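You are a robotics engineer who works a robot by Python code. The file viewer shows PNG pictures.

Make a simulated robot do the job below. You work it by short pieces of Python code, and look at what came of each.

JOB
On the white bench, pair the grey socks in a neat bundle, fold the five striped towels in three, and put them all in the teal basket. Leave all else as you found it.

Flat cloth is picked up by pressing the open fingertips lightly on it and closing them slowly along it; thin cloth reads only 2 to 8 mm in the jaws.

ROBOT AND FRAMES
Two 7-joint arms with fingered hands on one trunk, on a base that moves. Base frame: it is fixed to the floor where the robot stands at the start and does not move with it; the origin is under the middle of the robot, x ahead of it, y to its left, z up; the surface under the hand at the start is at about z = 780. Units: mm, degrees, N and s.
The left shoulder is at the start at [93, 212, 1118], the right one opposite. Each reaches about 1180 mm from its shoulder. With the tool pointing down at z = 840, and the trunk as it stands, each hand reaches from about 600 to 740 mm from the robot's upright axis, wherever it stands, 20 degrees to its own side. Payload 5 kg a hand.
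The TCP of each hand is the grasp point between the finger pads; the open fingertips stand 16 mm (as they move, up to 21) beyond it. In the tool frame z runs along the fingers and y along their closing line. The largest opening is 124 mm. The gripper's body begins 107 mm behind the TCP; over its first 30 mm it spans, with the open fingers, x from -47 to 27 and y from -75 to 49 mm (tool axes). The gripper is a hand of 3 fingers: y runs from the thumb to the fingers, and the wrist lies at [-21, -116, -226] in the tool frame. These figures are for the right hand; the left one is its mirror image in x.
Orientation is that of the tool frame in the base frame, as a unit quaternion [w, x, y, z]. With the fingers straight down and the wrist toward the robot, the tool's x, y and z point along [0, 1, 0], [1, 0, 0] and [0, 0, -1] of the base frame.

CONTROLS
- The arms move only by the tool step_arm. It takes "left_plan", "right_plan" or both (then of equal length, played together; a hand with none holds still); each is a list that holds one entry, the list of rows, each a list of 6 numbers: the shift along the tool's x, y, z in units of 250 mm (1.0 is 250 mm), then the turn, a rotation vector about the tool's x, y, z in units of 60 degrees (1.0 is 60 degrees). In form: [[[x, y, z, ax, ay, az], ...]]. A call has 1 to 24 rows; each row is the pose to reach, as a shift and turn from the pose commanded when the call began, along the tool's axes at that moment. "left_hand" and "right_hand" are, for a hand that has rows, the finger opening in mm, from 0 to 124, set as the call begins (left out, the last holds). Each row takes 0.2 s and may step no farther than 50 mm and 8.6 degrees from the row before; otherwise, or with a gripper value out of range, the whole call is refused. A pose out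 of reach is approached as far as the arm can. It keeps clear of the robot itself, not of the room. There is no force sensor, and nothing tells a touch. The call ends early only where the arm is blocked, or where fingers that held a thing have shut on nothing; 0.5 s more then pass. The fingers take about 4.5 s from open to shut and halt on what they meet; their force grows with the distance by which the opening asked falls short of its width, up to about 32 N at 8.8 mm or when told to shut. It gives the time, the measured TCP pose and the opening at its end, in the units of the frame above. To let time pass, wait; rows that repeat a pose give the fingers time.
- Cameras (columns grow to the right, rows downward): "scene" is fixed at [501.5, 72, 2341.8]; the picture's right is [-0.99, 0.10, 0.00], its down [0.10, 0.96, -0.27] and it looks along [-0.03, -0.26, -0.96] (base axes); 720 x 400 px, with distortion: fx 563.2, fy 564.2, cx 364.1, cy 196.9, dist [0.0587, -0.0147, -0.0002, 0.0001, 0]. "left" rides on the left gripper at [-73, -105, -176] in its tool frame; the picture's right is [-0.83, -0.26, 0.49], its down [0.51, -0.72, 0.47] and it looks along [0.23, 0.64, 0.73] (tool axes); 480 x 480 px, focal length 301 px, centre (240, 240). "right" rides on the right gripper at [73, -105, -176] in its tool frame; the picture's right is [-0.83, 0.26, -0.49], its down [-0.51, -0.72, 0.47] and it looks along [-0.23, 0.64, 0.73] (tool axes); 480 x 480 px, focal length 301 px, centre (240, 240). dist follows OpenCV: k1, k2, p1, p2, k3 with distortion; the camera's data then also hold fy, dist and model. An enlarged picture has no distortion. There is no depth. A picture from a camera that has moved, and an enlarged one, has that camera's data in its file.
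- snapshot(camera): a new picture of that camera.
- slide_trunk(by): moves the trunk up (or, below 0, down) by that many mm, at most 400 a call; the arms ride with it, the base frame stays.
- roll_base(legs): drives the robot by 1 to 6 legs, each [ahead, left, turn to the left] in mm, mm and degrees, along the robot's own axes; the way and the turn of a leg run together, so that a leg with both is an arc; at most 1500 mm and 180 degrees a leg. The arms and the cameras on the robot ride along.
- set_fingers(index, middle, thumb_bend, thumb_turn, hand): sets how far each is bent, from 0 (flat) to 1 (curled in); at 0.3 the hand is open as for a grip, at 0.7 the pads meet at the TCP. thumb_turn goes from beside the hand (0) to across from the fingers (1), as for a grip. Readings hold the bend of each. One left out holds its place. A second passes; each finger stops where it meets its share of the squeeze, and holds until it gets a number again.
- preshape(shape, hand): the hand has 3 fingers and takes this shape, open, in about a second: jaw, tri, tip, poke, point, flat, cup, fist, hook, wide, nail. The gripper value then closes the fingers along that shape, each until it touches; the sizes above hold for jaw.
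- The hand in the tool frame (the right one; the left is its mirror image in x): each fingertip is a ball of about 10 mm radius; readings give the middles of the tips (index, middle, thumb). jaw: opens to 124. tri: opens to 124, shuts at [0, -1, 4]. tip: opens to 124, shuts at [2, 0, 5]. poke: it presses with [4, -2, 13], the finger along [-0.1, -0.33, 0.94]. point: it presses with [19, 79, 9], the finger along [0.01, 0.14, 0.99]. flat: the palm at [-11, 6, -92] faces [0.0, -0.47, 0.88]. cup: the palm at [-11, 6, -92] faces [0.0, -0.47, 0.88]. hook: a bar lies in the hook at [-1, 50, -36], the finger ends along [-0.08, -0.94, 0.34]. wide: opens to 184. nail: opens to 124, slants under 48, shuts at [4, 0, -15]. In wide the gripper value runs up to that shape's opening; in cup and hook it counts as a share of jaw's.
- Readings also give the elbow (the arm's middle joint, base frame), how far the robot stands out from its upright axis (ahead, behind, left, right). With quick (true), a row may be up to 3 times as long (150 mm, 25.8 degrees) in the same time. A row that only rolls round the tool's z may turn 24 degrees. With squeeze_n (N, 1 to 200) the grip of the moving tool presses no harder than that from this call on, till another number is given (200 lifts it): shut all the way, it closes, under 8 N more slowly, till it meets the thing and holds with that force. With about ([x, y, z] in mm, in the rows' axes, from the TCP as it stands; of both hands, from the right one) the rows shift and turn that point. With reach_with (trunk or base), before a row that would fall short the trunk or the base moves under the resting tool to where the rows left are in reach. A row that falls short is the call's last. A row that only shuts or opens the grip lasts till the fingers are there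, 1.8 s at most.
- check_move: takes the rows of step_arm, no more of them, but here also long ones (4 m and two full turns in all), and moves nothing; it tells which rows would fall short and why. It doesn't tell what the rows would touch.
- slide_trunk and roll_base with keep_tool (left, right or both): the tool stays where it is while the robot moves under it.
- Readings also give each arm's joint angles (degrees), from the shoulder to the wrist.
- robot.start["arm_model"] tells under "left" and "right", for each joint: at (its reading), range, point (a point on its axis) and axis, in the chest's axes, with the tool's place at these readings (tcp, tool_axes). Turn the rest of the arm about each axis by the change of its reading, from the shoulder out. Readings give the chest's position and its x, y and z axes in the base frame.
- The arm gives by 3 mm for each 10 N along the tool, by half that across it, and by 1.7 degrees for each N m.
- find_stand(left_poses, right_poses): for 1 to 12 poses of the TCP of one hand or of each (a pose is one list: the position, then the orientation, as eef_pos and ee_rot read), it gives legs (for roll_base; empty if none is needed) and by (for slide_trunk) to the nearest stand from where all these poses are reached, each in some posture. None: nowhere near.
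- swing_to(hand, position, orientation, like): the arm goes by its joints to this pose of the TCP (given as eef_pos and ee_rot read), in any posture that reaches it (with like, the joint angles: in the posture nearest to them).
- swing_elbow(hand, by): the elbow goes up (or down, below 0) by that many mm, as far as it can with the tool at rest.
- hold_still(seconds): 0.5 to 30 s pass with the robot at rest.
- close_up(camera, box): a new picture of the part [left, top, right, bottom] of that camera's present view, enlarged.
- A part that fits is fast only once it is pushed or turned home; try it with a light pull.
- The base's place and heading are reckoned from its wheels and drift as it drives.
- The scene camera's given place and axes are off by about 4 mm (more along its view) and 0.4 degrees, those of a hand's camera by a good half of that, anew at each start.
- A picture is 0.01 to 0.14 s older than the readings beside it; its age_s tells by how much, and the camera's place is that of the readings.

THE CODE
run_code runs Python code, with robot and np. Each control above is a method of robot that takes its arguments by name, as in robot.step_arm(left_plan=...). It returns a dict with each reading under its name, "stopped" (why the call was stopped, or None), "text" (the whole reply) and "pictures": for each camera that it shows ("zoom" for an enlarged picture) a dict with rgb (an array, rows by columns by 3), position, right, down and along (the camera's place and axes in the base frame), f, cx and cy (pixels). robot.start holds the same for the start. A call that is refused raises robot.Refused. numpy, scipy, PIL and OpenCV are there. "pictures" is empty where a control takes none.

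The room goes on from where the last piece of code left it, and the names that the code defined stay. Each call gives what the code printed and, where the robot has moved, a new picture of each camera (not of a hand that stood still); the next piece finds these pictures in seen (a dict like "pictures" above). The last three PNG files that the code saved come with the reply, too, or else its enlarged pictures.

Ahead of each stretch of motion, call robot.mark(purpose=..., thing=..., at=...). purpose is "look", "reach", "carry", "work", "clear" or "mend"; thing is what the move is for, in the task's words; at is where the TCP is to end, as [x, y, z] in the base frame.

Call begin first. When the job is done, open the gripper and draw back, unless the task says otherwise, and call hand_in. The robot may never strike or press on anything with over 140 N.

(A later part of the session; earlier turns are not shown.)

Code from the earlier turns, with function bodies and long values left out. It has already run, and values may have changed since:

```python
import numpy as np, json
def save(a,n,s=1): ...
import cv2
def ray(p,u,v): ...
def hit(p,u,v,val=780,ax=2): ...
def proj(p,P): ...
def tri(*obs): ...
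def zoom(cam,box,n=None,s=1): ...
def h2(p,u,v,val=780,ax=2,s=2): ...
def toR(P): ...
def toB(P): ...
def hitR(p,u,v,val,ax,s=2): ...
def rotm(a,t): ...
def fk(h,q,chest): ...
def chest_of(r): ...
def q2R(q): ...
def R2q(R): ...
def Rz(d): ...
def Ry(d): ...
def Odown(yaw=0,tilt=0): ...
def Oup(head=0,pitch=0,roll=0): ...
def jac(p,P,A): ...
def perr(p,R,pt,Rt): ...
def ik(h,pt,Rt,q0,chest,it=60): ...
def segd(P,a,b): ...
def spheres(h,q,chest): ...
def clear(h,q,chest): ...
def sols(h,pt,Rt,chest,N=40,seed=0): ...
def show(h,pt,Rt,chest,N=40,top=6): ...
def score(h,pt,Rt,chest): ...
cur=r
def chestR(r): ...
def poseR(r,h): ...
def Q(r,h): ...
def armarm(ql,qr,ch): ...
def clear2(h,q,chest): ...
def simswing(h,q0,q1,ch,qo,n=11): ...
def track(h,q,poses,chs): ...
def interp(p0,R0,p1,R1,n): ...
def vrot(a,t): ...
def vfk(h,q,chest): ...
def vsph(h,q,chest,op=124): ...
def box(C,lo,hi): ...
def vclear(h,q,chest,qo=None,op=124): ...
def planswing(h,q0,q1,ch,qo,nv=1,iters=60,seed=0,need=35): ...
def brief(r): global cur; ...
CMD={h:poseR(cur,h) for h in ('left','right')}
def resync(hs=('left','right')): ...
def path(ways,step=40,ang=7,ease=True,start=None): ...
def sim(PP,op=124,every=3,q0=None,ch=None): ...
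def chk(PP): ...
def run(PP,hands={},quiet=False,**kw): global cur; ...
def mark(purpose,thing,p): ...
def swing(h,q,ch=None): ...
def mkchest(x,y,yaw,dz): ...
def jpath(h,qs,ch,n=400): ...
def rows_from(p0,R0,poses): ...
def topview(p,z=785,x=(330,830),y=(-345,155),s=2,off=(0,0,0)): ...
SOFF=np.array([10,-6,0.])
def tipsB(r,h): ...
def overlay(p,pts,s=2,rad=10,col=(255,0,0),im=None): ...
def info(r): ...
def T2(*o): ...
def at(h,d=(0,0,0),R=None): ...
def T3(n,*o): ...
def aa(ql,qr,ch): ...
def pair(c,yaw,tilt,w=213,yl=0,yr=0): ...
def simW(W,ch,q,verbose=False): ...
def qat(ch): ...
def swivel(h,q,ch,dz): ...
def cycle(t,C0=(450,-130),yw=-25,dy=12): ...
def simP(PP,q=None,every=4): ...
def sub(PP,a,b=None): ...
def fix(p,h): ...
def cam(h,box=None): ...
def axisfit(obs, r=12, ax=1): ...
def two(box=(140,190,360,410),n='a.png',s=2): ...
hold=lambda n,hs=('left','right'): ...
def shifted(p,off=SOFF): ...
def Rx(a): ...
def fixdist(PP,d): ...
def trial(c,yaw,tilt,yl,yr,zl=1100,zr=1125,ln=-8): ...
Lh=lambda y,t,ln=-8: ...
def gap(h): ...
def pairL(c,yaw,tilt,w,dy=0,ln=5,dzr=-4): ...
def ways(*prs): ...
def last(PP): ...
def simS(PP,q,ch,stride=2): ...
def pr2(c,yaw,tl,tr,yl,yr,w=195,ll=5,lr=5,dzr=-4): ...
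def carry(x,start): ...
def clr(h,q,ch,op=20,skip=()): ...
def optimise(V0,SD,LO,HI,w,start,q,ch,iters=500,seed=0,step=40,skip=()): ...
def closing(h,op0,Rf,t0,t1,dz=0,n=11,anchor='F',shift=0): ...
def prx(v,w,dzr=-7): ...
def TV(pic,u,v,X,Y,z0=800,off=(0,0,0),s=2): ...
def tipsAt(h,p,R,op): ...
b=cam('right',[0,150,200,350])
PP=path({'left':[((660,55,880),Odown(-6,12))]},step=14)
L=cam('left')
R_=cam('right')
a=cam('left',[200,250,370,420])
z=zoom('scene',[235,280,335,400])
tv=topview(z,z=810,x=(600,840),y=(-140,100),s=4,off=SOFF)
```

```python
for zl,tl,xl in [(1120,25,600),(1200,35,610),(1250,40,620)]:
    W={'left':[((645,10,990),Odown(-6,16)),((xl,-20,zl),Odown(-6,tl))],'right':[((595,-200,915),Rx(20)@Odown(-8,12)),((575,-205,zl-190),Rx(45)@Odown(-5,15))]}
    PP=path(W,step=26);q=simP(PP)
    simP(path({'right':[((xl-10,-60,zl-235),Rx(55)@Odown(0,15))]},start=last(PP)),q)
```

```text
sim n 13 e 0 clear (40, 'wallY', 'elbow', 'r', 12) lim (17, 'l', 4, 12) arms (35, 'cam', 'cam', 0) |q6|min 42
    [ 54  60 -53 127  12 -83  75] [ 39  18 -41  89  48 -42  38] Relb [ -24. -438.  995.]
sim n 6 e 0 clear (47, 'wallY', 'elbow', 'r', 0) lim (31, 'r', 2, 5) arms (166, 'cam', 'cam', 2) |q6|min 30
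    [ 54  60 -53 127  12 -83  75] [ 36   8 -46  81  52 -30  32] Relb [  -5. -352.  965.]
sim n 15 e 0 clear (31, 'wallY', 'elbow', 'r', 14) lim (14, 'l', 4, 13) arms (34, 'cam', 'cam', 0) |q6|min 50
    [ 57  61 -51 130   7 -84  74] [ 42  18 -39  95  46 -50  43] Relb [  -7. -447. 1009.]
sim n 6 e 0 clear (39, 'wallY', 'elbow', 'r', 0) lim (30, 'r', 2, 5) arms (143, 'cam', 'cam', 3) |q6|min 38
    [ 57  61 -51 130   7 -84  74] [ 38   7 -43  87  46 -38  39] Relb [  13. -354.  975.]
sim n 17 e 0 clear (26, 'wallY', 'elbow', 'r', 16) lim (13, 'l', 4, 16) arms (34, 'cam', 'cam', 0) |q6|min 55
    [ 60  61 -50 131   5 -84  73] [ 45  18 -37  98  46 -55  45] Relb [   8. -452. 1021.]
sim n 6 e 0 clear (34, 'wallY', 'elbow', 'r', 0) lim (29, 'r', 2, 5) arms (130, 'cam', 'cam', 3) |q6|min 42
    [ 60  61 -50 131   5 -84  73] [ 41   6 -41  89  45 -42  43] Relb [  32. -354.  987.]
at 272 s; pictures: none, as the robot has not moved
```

```python
W={'left':[((648,12,985),Odown(-6,16)),((600,-15,1125),Odown(-6,25))],'right':[((585,-190,915),Rx(20)@Odown(-8,12)),((545,-190,935),Rx(42)@Odown(-5,15))]}
PP=path(W,step=24);q=simP(PP)
mark('mend','purple striped towel',(600,-15,1125))
run(PP);info(cur);print(gap('left'))
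L=cam('left');R_=cam('right');save(np.hstack([L['rgb'],R_['rgb']]),'a.png',2)
z=zoom('scene',[240,250,400,400]);save(z['rgb'],'s.png',2)
```

```text
sim n 14 e 0 clear (38, 'wallY', 'elbow', 'r', 13) lim (16, 'l', 4, 13) arms (34, 'cam', 'cam', 0) |q6|min 45
    [ 54  61 -52 128  13 -83  75] [ 37  19 -42  96  41 -45  42] Relb [ -45. -440.  986.]
t 275.3 stopped: None | base [-129.4, -28.4, -20.1] trunk [-559.0, 5.0]
  left pR [ 599.9  -15.1 1125.1] z [0.42, -0.04, -0.91] y [0.9, -0.1, 0.42] open 0.0 q [ 54  61 -52 128  13 -83  75] elb [ 314.  456. 1215.]
  right pR [ 545.7 -190.3  935.2] z [0.26, 0.63, -0.73] y [0.96, -0.23, 0.14] open 43.6 q [ 37  19 -42  96  41 -45  42] elb [ -44. -441.  987.]
   left err [-0.1 -0.1  0.1] tips [[-9.1, 0.4, 4.6], [15.9, 3.7, 4.9], [2.2, -9.9, 3.6]] [0.71, 0.71, 0.7, 1.0] 0.0
   right err [ 0.7 -0.3  0.2] tips [[8.4, 31.4, 4.5], [-16.1, 32.2, 3.8], [-0.5, -31.5, 4.0]] [0.56, 0.56, 0.57, 1.0] 43.6
[15.3 19.3]
at 277 s; pictures: scene, right, left, a.png, s.png
```

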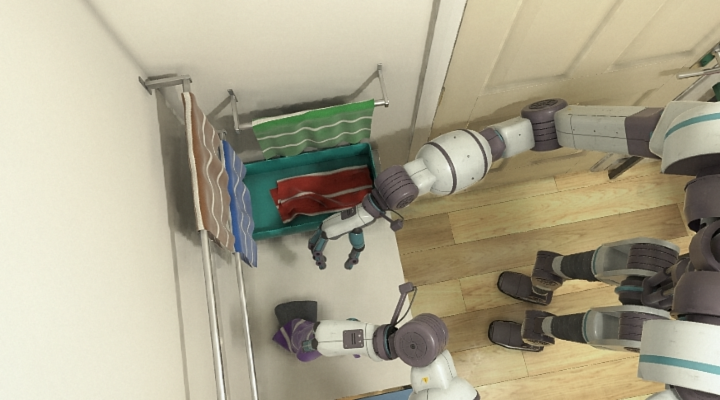

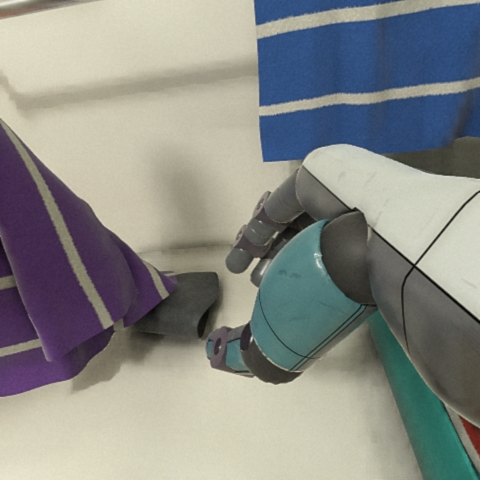

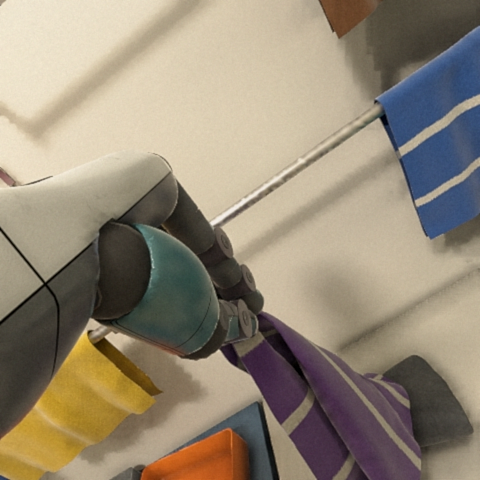

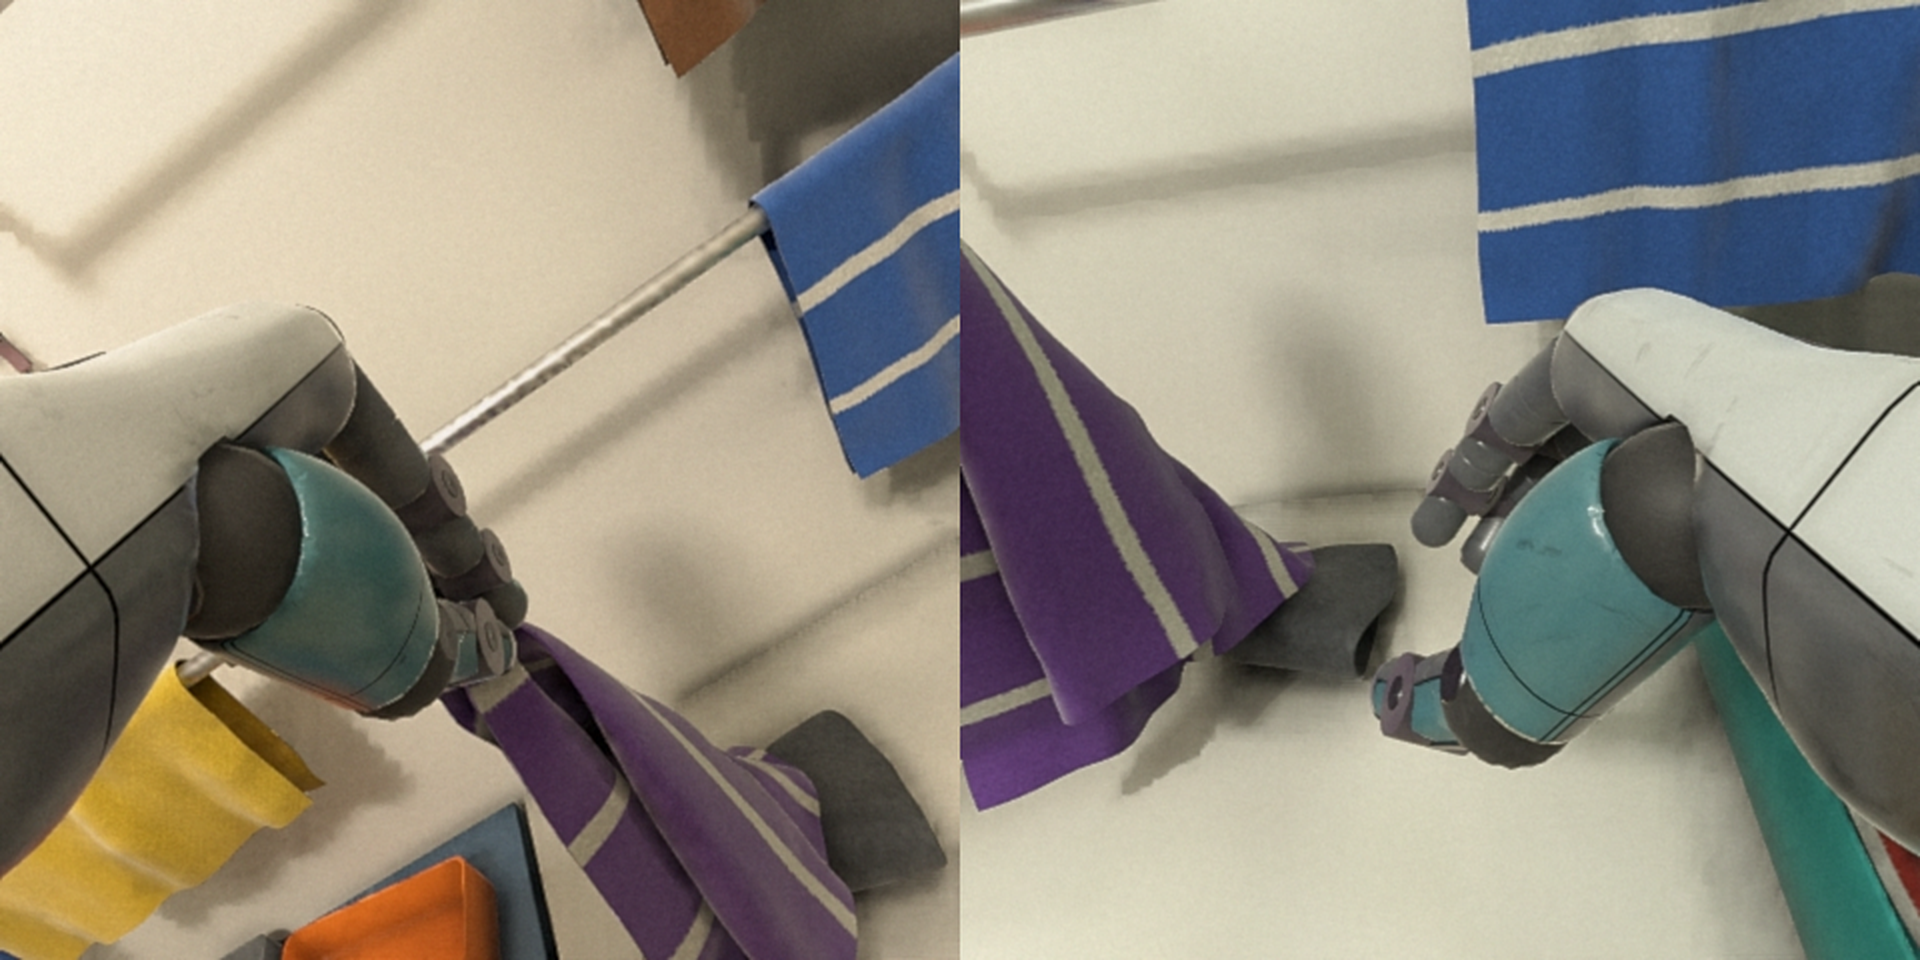

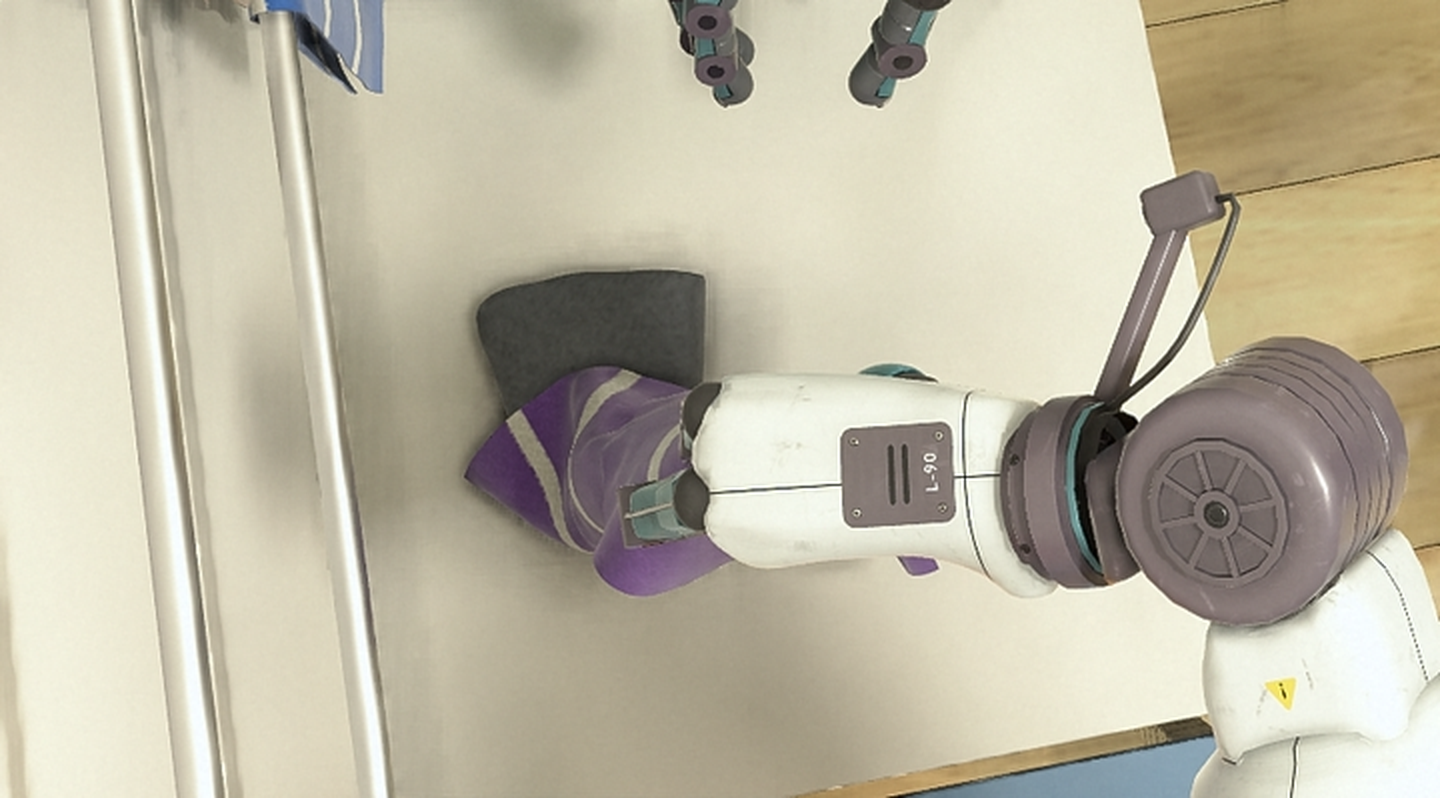

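```python
b=cam('right',[0,220,200,420]);a=cam('left',[300,330,480,480]);save(np.hstack([a['rgb'],b['rgb']]),'a.png',2)
S=T3('stripe1 end',(L,856,925),(R_,1187-960,650))
T3('stripe3 end',(L,818,808),(R_,1291-960,590))
G=poseR(cur,'left')[0]
for X in range(520,620,10):
    P=hitR(R_,1068-960,722,X,0);print(P,round(np.linalg.norm(P-S)),round(np.linalg.norm(P-G)))
print(np.linalg.norm(S-G))
```

```text
stripe1 end    [575.  -59.3 879.4] [2.0, 2.0]
stripe3 end    [652.9 -76.5 832.8] [2.6, 2.6]
[520.  -45.  908.4] 64 233
[530.  -29.4 892.1] 55 244
[540.  -13.9 875.8] 57 256
[550.    1.6 859.5] 69 271
[560.   17.1 843.2] 86 287
[570.   32.6 826.9] 106 303
[580.   48.2 810.6] 128 321
[590.   63.7 794.3] 150 340
[600.   79.2 778. ] 174 360
[610.   94.7 761.7] 197 380
250.88279417692067
at 277 s; pictures: a.png
```

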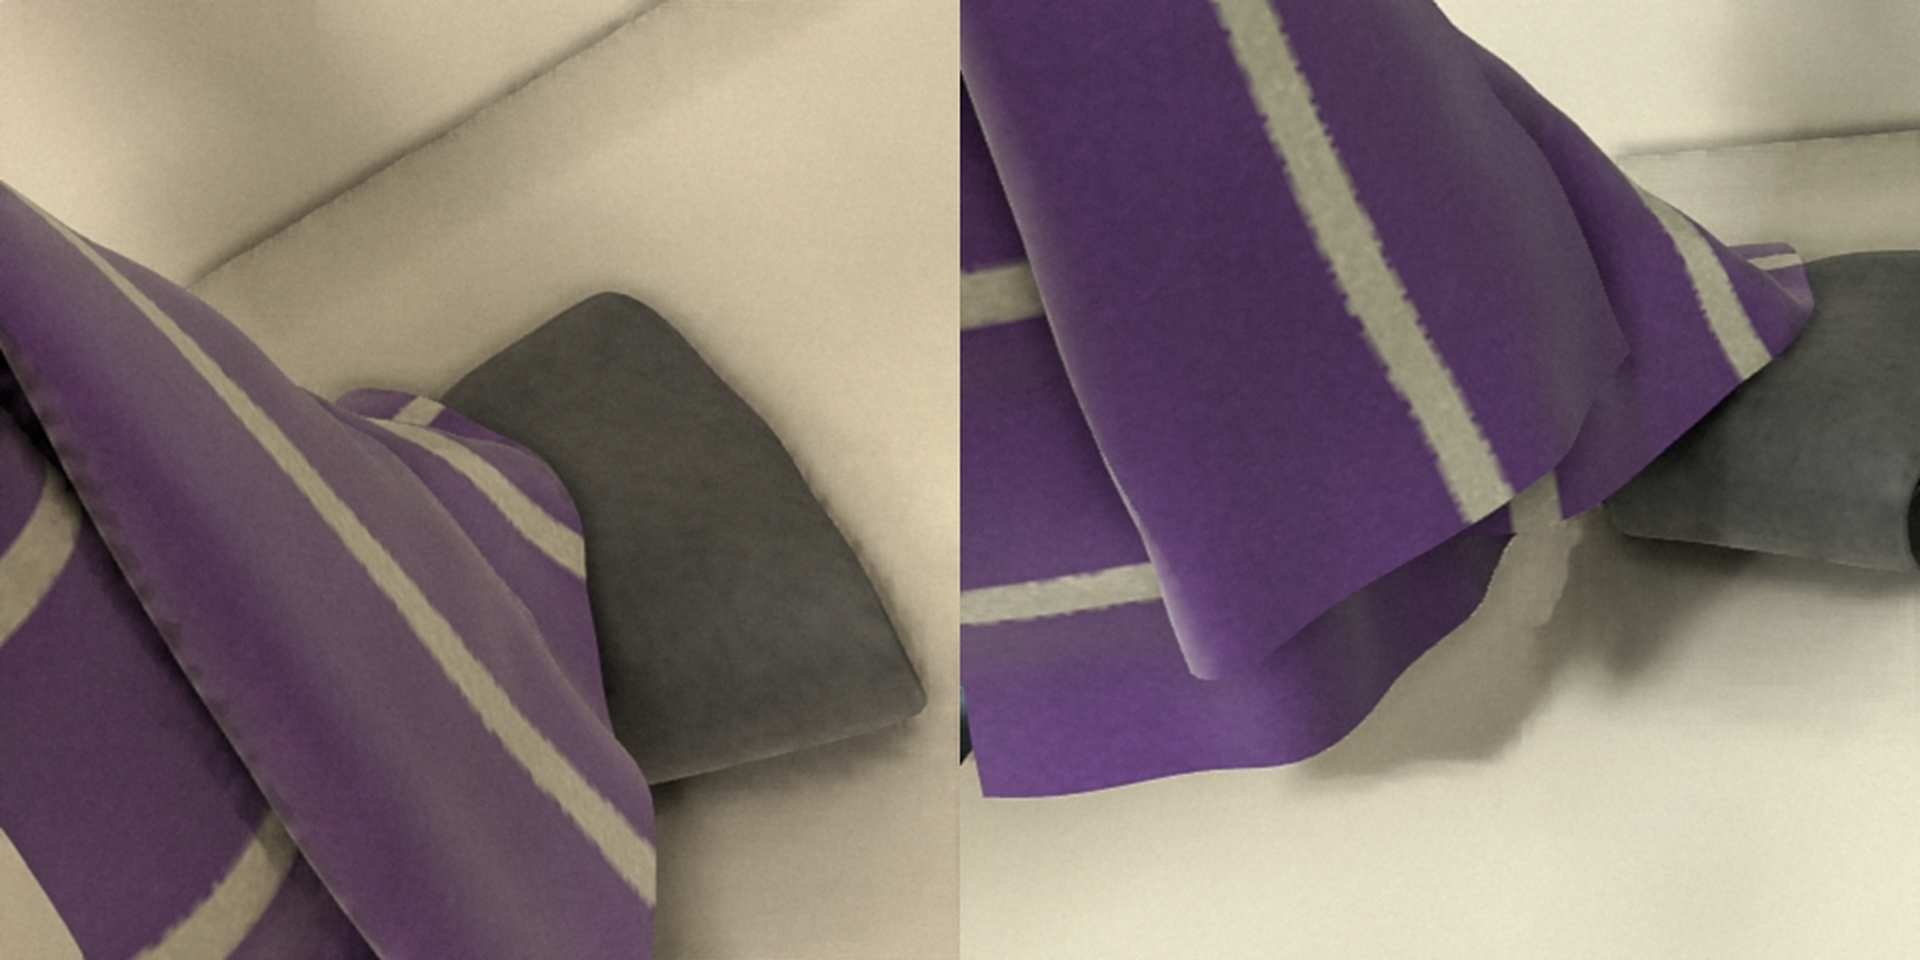

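```python
ch=chestR(cur);qq={h:Q(cur,h) for h in CMD}
def Oy(yaw,lean,tilt=0): return Rz(yaw)@Rx(lean)@Odown(0,tilt)
for ly in (-6,20):
  for yaw,lean,tilt in [(-60,50,0),(-60,70,10),(-80,50,0),(-80,70,0),(-95,60,0),(-95,75,-10),(-110,75,-10)]:
    Rg=Oy(yaw,lean,tilt);g=np.array((548,-30,905.))
    PP=path({'right':[(g-60*Rg[:,2],Rg),(g,Rg)],'left':[(CMD['left'][0],Odown(ly,25))]*2},step=30)
    q,s=simS(PP,qq,ch);print(ly,(yaw,lean,tilt),s,np.round(q['right']).astype(int),np.round(q['left']).astype(int))
```

```text
-6 (-60, 50, 0) {'c': 49, 'l': 7, 'a': 100, 'e': 0, 's': 46} [ 12 -16 -36  96 -36 -55  92] [ 54  61 -52 128  13 -83  75]
-6 (-60, 70, 10) {'c': 48, 'l': 0, 'a': 147, 'e': 0, 's': 24} [  2 -23 -29  91 -69 -28 123] [ 54  61 -52 128  13 -83  75]
-6 (-80, 50, 0) {'c': 49, 'l': 0, 'a': 87, 'e': 0, 's': 46} [ 11 -23 -38  89 -60 -65 114] [ 54  61 -52 128  13 -83  75]
-6 (-80, 70, 0) {'c': 49, 'l': 0, 'a': 141, 'e': 0, 's': 30} [  5 -23 -34  87 -79 -43 138] [ 54  61 -52 128  13 -83  75]
-6 (-95, 60, 0) {'c': 50, 'l': 0, 'a': 97, 'e': 0, 's': 45} [ 14 -23 -44  80 -73 -73 140] [ 54  61 -52 128  13 -83  75]
-6 (-95, 75, -10) {'c': 48, 'l': 0, 'a': 144, 'e': 0, 's': 26} [  6 -23 -36  83 -87 -47 153] [ 54  61 -52 128  13 -83  75]
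-6 (-110, 75, -10) {'c': 50, 'l': 0, 'a': 137, 'e': 0, 's': 30} [ 15 -23 -45  73 -86 -72 164] [ 54  61 -52 128  13 -83  75]
20 (-60, 50, 0) {'c': 49, 'l': 2, 'a': 67, 'e': 0, 's': 46} [ 12 -16 -36  96 -36 -55  92] [  58   48  -55  122    4 -113   83]
20 (-60, 70, 10) {'c': 48, 'l': 0, 'a': 125, 'e': 0, 's': 24} [  2 -23 -29  91 -69 -28 123] [  58   48  -55  122    4 -113   83]
20 (-80, 50, 0) {'c': 49, 'l': 0, 'a': 37, 'e': 0, 's': 46} [ 11 -23 -38  89 -60 -65 114] [  58   48  -55  122    4 -113   83]
20 (-80, 70, 0) {'c': 49, 'l': 0, 'a': 107, 'e': 0, 's': 30} [  5 -23 -34  87 -79 -43 138] [  58   48  -55  122    4 -113   83]
20 (-95, 60, 0) {'c': 50, 'l': 0, 'a': 54, 'e': 0, 's': 45} [ 14 -23 -44  80 -73 -73 140] [  58   48  -55  122    4 -113   83]
20 (-95, 75, -10) {'c': 48, 'l': 0, 'a': 118, 'e': 0, 's': 26} [  6 -23 -36  83 -87 -47 153] [  58   48  -55  122    4 -113   83]
20 (-110, 75, -10) {'c': 50, 'l': 0, 'a': 99, 'e': 0, 's': 30} [ 15 -23 -45  73 -86 -72 164] [  58   48  -55  122    4 -113   83]
at 277 s; pictures: none, as the robot has not moved
```

```python
for yaw,lean,tilt in [(-60,50,0),(-70,55,0),(-85,55,0)]:
    Rg=Oy(yaw,lean,tilt);g=np.array((535,-135,912.))
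    PP=path({'left':[((585,-120,1135),Odown(2,28))],'right':[((455,-180,955),Oy(-55,50,0))]},step=24);q=simP(PP)
    simP(path({'right':[(g-50*Rg[:,2],Rg),(g,Rg)]},start=last(PP)),q)
```

```text
sim n 9 e 0 clear (43, 'wallY', 'elbow', 'r', 0) lim (13, 'l', 6, 8) arms (92, 'fore0', 'cam', 8) |q6|min 46
    [  60   43  -58  123    2 -102   76] [ 11   2 -30 118 -12 -62  79] Relb [-164. -238.  898.]
sim n 5 e 0 clear (121, 'basket', 'kn', 'r', 0) lim (16, 'r', 2, 3) arms (86, 'fore0', 'cam', 1) |q6|min 56
    [  60   43  -58  123    2 -102   76] [ 14  -7 -31 103 -25 -56  86] Relb [-105. -176.  909.]
sim n 9 e 0 clear (43, 'wallY', 'elbow', 'r', 0) lim (13, 'l', 6, 8) arms (92, 'fore0', 'cam', 8) |q6|min 46
    [  60   43  -58  123    2 -102   76] [ 11   2 -30 118 -12 -62  79] Relb [-164. -238.  898.]
sim n 6 e 0 clear (120, 'basket', 'kn', 'r', 0) lim (10, 'r', 2, 4) arms (87, 'fore110', 'cam', 3) |q6|min 52
    [  60   43  -58  123    2 -102   76] [ 10 -13 -29 101 -40 -52  97] Relb [-119. -117.  915.]
sim n 9 e 0 clear (43, 'wallY', 'elbow', 'r', 0) lim (13, 'l', 6, 8) arms (92, 'fore0', 'cam', 8) |q6|min 46
    [  60   43  -58  123    2 -102   76] [ 11   2 -30 118 -12 -62  79] Relb [-164. -238.  898.]
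sim n 8 e 0 clear (121, 'basket', 'kn', 'r', 0) lim (2, 'r', 2, 6) arms (67, 'fore110', 'cam', 4) |q6|min 57
    [  60   43  -58  123    2 -102   76] [  8 -21 -29  96 -60 -57 113] Relb [-105.  -56.  935.]
at 277 s; pictures: none, as the robot has not moved
```

```python
PP=path({'left':[((585,-120,1135),Odown(2,28))],'right':[((450,-195,960),Oy(-48,48,0))]},step=20);q=simP(PP);chk(PP)
mark('reach','purple striped towel, right corner',(450,-195,960))
run(PP,hands={'right':36});info(cur);print(gap('left'))
L=cam('left');R_=cam('right');save(np.hstack([L['rgb'],R_['rgb']]),'a.png',2)
z=zoom('scene',[250,200,410,350]);save(z['rgb'],'s.png',2)
```

```text
sim n 8 e 0 clear (42, 'wallY', 'elbow', 'r', 0) lim (13, 'l', 6, 7) arms (95, 'fore0', 'cam', 7) |q6|min 46
    [  60   43  -58  123    2 -102   76] [ 15   9 -30 119  -1 -64  76] Relb [-157. -302.  906.]
every row is in reach
left fingertips at the last pose, as now bent (base frame): [[597.0, -83.0, 1132.0], [597.0, -57.0, 1132.0], [586.0, -73.0, 1127.0]]
right fingertips at the last pose, as now bent (base frame): [[494.0, -174.0, 963.0], [482.0, -187.0, 946.0], [443.0, -135.0, 958.0]]
t 279.3 stopped: None | base [-129.4, -28.3, -20.1] trunk [-559.0, 5.0]
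  left pR [ 585.6 -119.5 1135.1] z [0.47, 0.02, -0.88] y [0.88, 0.03, 0.47] open 0.0 q [  60   43  -58  123    2 -102   76] elb [ 366.  321. 1163.]
  right pR [ 450.3 -194.6  960.9] z [0.55, 0.49, -0.67] y [0.67, -0.74, 0.0] open 35.9 q [ 17  12 -33 119  -1 -64  80] elb [-153. -327.  912.]
   left err [0.6 0.5 0.1] tips [[-9.1, 0.4, 4.6], [15.9, 3.7, 4.9], [2.2, -9.9, 3.6]] [0.71, 0.71, 0.7, 1.0] 0.0
   right err [0.3 0.4 0.9] tips [[7.7, 27.5, 4.7], [-15.8, 28.1, 4.7], [0.3, -29.2, 3.8]] [0.58, 0.58, 0.59, 1.0] 35.9
[15.3 19.3]
at 281 s; pictures: scene, right, left, a.png, s.png
```

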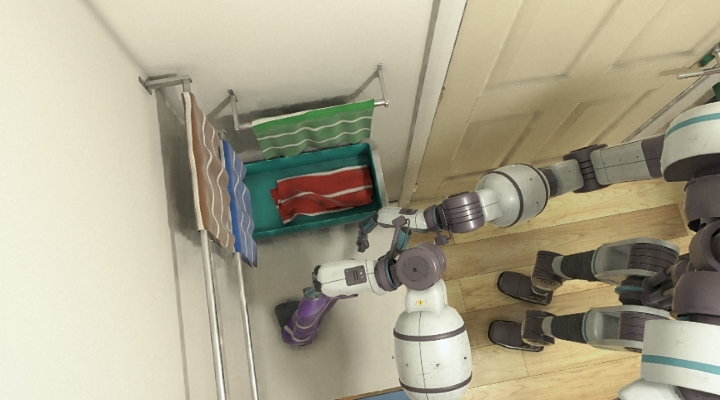

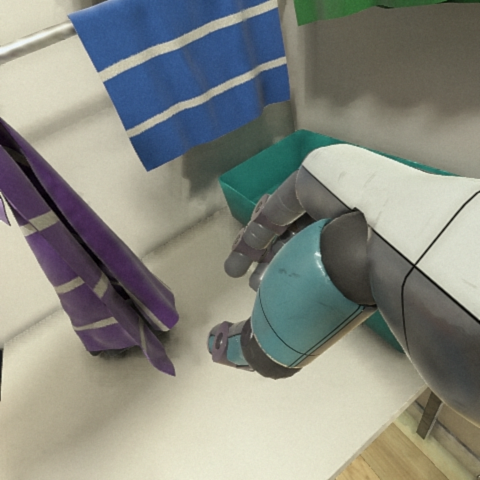

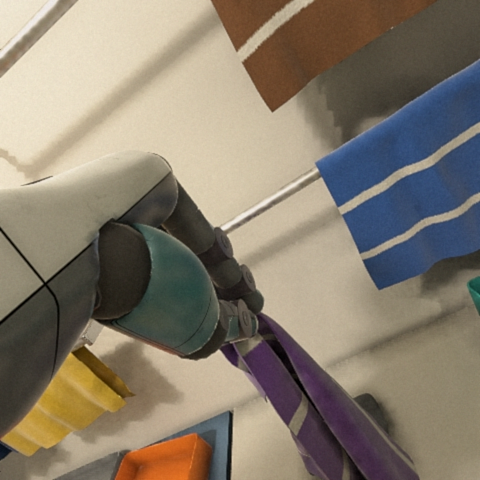

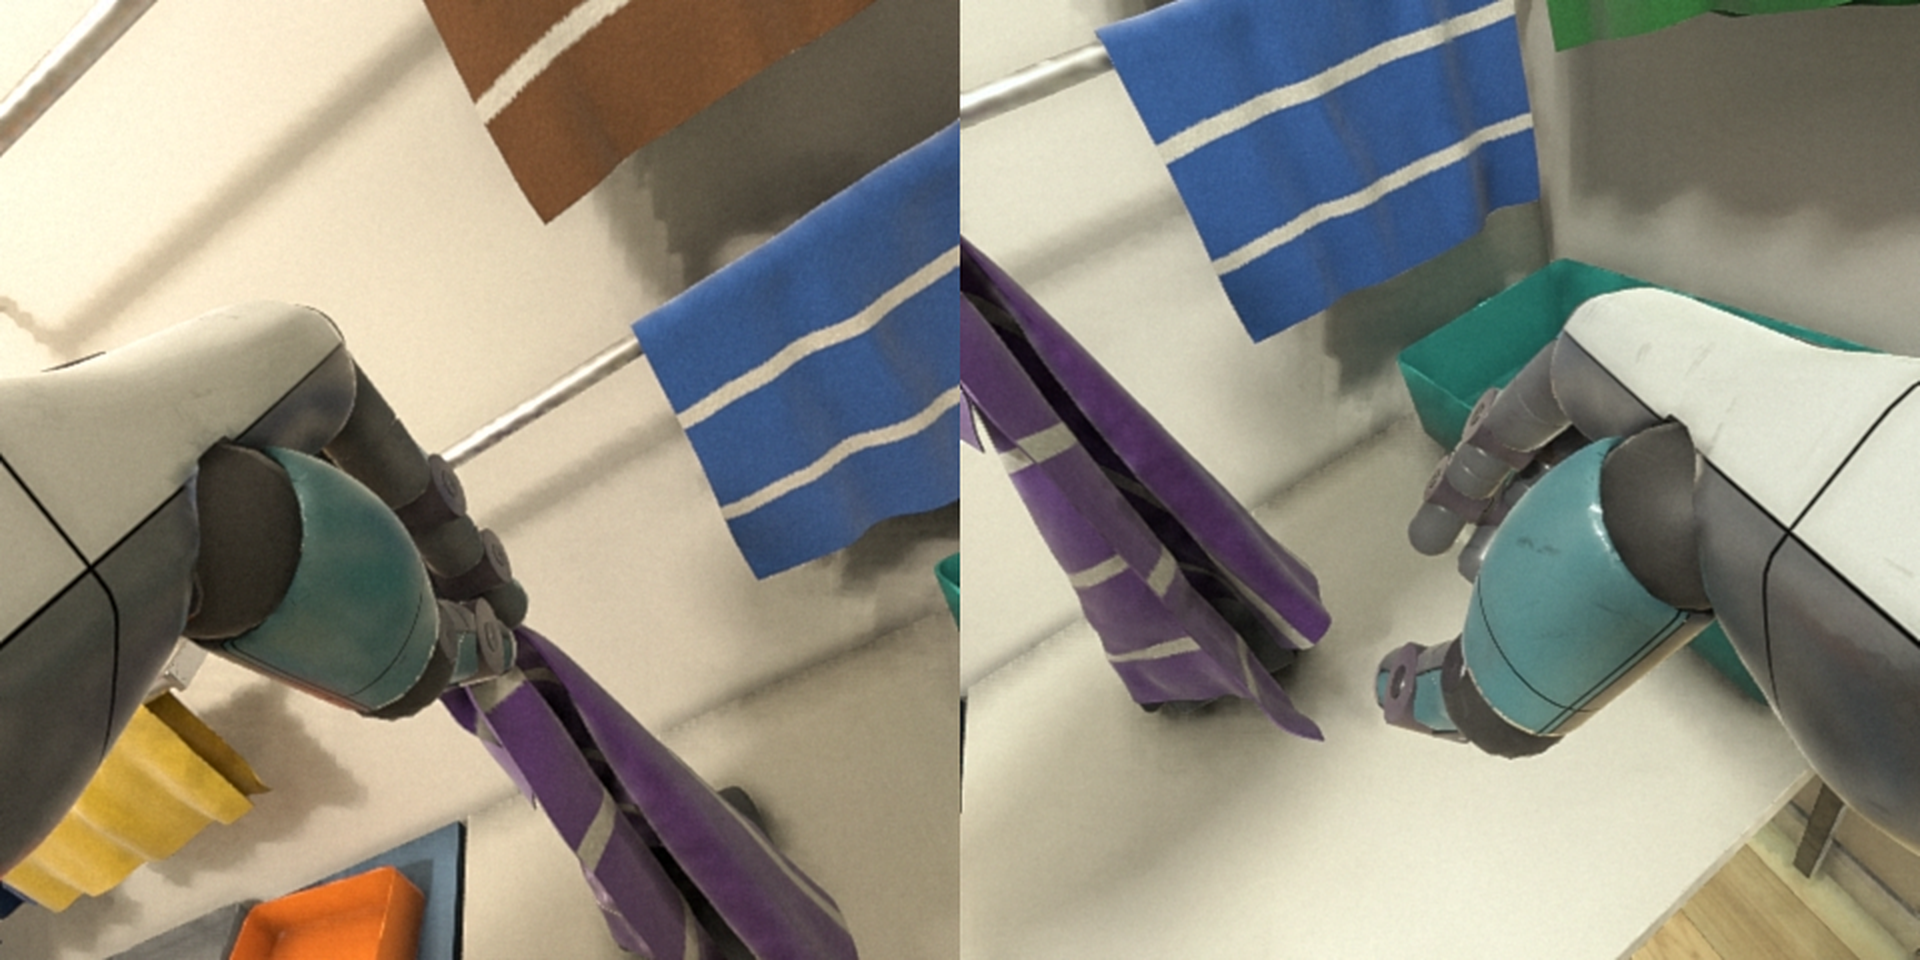

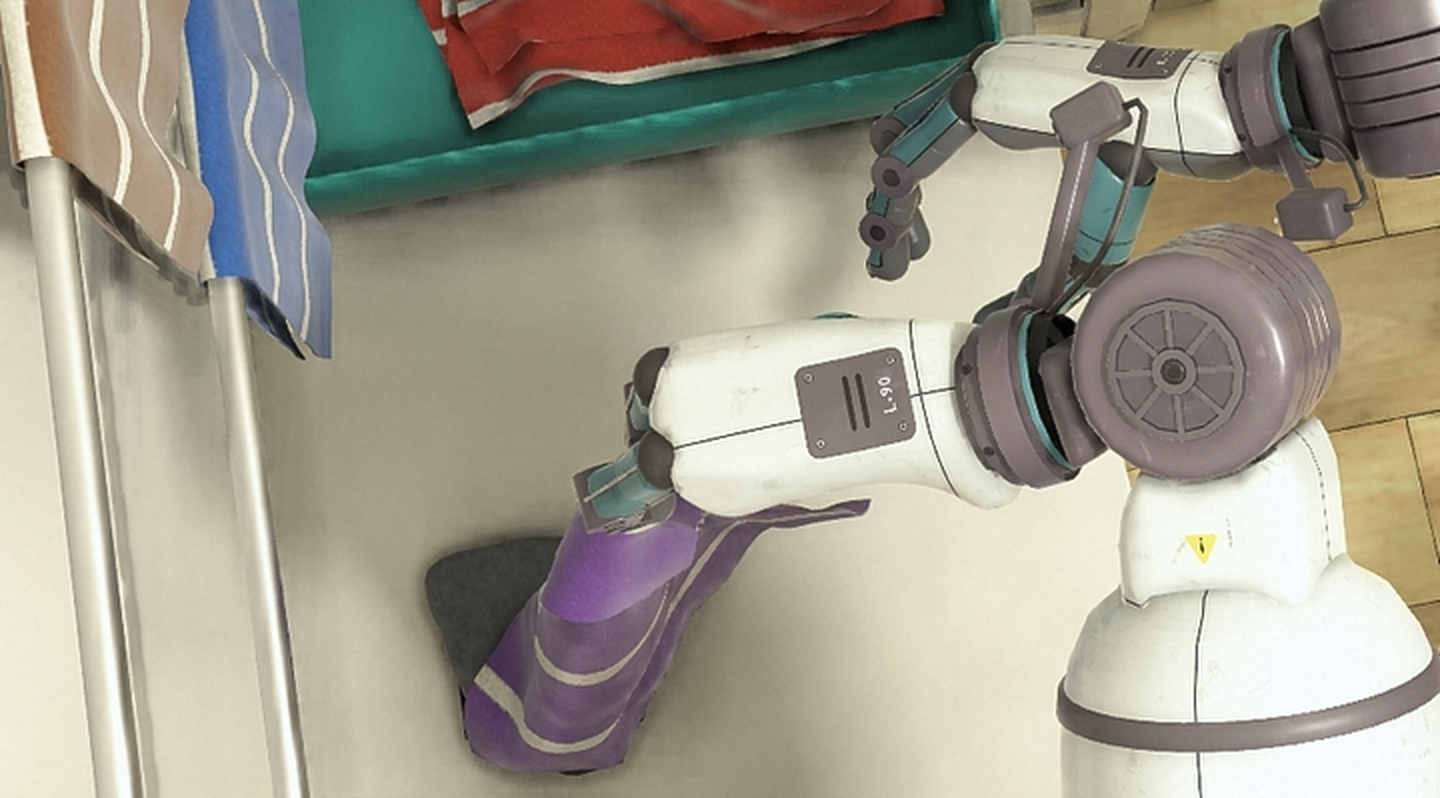

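```python
b=cam('right',[50,230,200,380]);a=cam('left',[280,330,430,480]);save(np.hstack([a['rgb'],b['rgb']]),'a.png',2)
zs=shifted(z)
T3('farL corner',(R_,1323-960,741),(zs,868,505))
```

```text
farL corner    [ 505.9 -118.   850.3] [0.5, 0.5]
at 281 s; pictures: a.png
```

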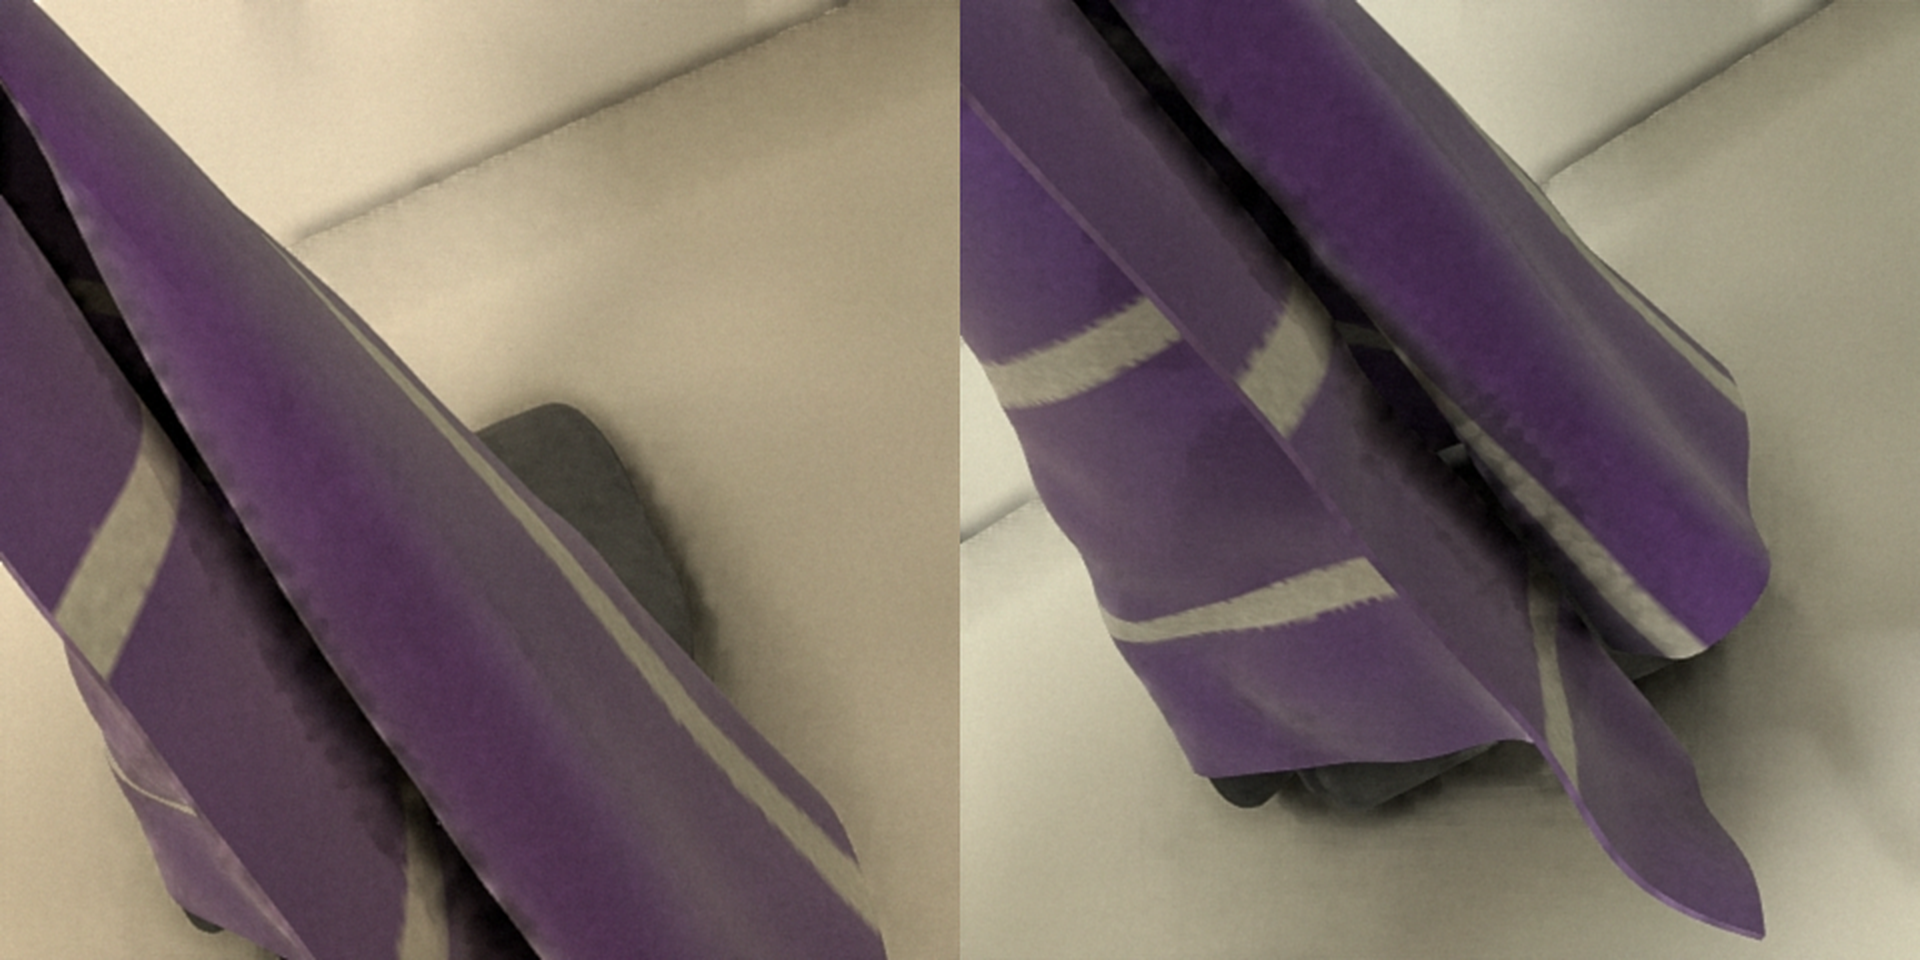

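```python
G=poseR(cur,'left')[0]+np.array([-3,8,-8])
def onS(pic,u,v,C,r,s=2):
    o,d=ray(pic,u/s,v/s);o=toR(o);d=toR(d);bb=d@(o-C);cc=(o-C)@(o-C)-r*r;D=bb*bb-cc
    return [np.round(o+d*t).astype(int).tolist() for t in ((-bb-np.sqrt(D),-bb+np.sqrt(D)) if D>0 else (-bb,))]
for n,(u,v),r in [('s1 end',(1690,652),250),('nose',(1768,575),248),('flank',(1748,490),250),('s2 end',(1742,400),252)]:
    print(n,onS(b,u-960,v,G,r))
T3('s2 end',(a,872,908),(b,1742-960,398));T3('s2 end2',(L,857,955),(R_,1321-960,592))
T3('left edge s3',(a,82,645),(b,1262-960,408));T3('left edge s2',(L,478,700),(R_,1012-960,460))
```

```text
s1 end [[340, -167, 1105], [534, -125, 882]]
nose [[342, -168, 1103], [535, -141, 886]]
flank [[340, -169, 1107], [558, -144, 880]]
s2 end [[338, -170, 1111], [580, -151, 878]]
s2 end         [ 585.4 -151.9  873.1] [1.4, 1.4]
s2 end2        [ 584.  -157.8  861.3] [2.4, 2.4]
left edge s3   [642.4 -58.2 897. ] [17.6, 17.6]
left edge s2   [715.5 -32.5 980.4] [17.2, 17.2]
at 281 s; pictures: none, as the robot has not moved
```

```python
for yaw,lean,tilt in [(-8,60,5),(-8,68,5),(-15,65,0)]:
    Rg=Oy(yaw,lean,tilt);g=np.array((568,-139,904.))
    PP=path({'right':[(g-75*Rg[:,2]+[-15,0,0],Rg)]},step=30);q=simP(PP)
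    simP(path({'right':[(g,Rg)]},start={'right':PP['right'][-1]}),q)
```

```text
sim n 8 e 0 clear (-13, 'wallY', 'elbow', 'r', 7) lim (26, 'r', 4, 0) arms (99, 'cam', 'cam', 1) |q6|min 32
    [  60   43  -58  123    2 -102   76] [ 41  26 -48  90  73 -32  34] Relb [ -52. -491. 1017.]
sim n 2 e 0 clear (11, 'wallY', 'elbow', 'r', 0) lim (42, 'r', 2, 1) arms (139, 'cam', 'cam', 0) |q6|min 29
    [  60   43  -58  123    2 -102   76] [ 41  19 -51  83  69 -29  34] Relb [ -17. -442. 1000.]
sim n 8 e 0 clear (-24, 'wallY', 'elbow', 'r', 6) lim (26, 'r', 4, 0) arms (100, 'fore0', 'cam', 0) |q6|min 25
    [  60   43  -58  123    2 -102   76] [ 41  27 -51  86  93 -27  20] Relb [ -56. -495. 1019.]
sim n 2 e 0 clear (4, 'wallY', 'elbow', 'r', 0) lim (43, 'r', 2, 1) arms (167, 'cam', 'cam', 0) |q6|min 23
    [  60   43  -58  123    2 -102   76] [ 42  20 -54  80  88 -23  22] Relb [ -18. -450. 1005.]
sim n 8 e 0 clear (-9, 'wallY', 'elbow', 'r', 7) lim (26, 'r', 4, 0) arms (99, 'fore0', 'cam', 0) |q6|min 30
    [  60   43  -58  123    2 -102   76] [ 39  26 -48  89  77 -30  35] Relb [ -62. -487. 1010.]
sim n 2 e 0 clear (15, 'wallY', 'elbow', 'r', 0) lim (41, 'r', 2, 1) arms (150, 'cam', 'cam', 0) |q6|min 27
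    [  60   43  -58  123    2 -102   76] [ 40  18 -50  83  71 -27  36] Relb [ -24. -438.  995.]
at 281 s; pictures: none, as the robot has not moved
```

```python
Rg=Oy(-26,60,3)
PP=path({'left':[((588,-85,1140),Odown(-14,26))],'right':[((500,-180,948),Rg)]},step=16,ang=5);q=simP(PP)
simP(path({'right':[((562,-105,906),Rg)]},start={'right':PP['right'][-1]}),q)
run(PP,hands={'right':64});info(cur);print(gap('left'))
L=cam('left');R_=cam('right');b=cam('right',[90,170,300,380]);a=cam('left',[280,280,480,480]);save(np.hstack([a['rgb'],b['rgb']]),'a.png',2)
z=zoom('scene',[260,240,380,360]);save(z['rgb'],'s.png',2)
```

```text
sim n 7 e 0 clear (58, 'wallY', 'elbow', 'r', 6) lim (15, 'l', 6, 0) arms (101, 'fore0', 'cam', 0) |q6|min 38
    [ 58  55 -54 127  14 -81  70] [ 26  21 -38 105  32 -38  66] Relb [-121. -420.  951.]
sim n 5 e 0 clear (66, 'wallY', 'elbow', 'r', 0) lim (33, 'r', 2, 4) arms (151, 'cam', 'cam', 1) |q6|min 34
    [ 58  55 -54 127  14 -81  70] [ 29  10 -41  93  25 -34  65] Relb [ -63. -349.  939.]
t 282.9 stopped: None | base [-129.4, -28.4, -20.1] trunk [-559.0, 5.0]
  left pR [ 588.   -85.6 1139.3] z [0.42, -0.1, -0.9] y [0.87, -0.22, 0.43] open 0.0 q [ 57  55 -54 127  14 -81  70] elb [ 337.  413. 1197.]
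  right pR [ 500.1 -179.9  948.5] z [0.42, 0.75, -0.5] y [0.88, -0.47, 0.03] open 61.2 q [ 26  21 -38 105  32 -38  66] elb [-120. -419.  951.]
   left err [-0.  -0.6 -0.7] tips [[-9.1, 0.4, 4.6], [17.0, 5.5, 5.1], [2.2, -9.9, 3.6]] [0.71, 0.71, 0.7, 1.0] 0.0
   right err [0.1 0.1 0.5] tips [[8.4, 41.2, 5.6], [-15.7, 40.4, 4.6], [-0.1, -42.5, 3.6]] [0.5, 0.5, 0.5, 1.0] 61.2
[15.3 21.4]
at 284 s; pictures: scene, right, left, a.png, s.png
```

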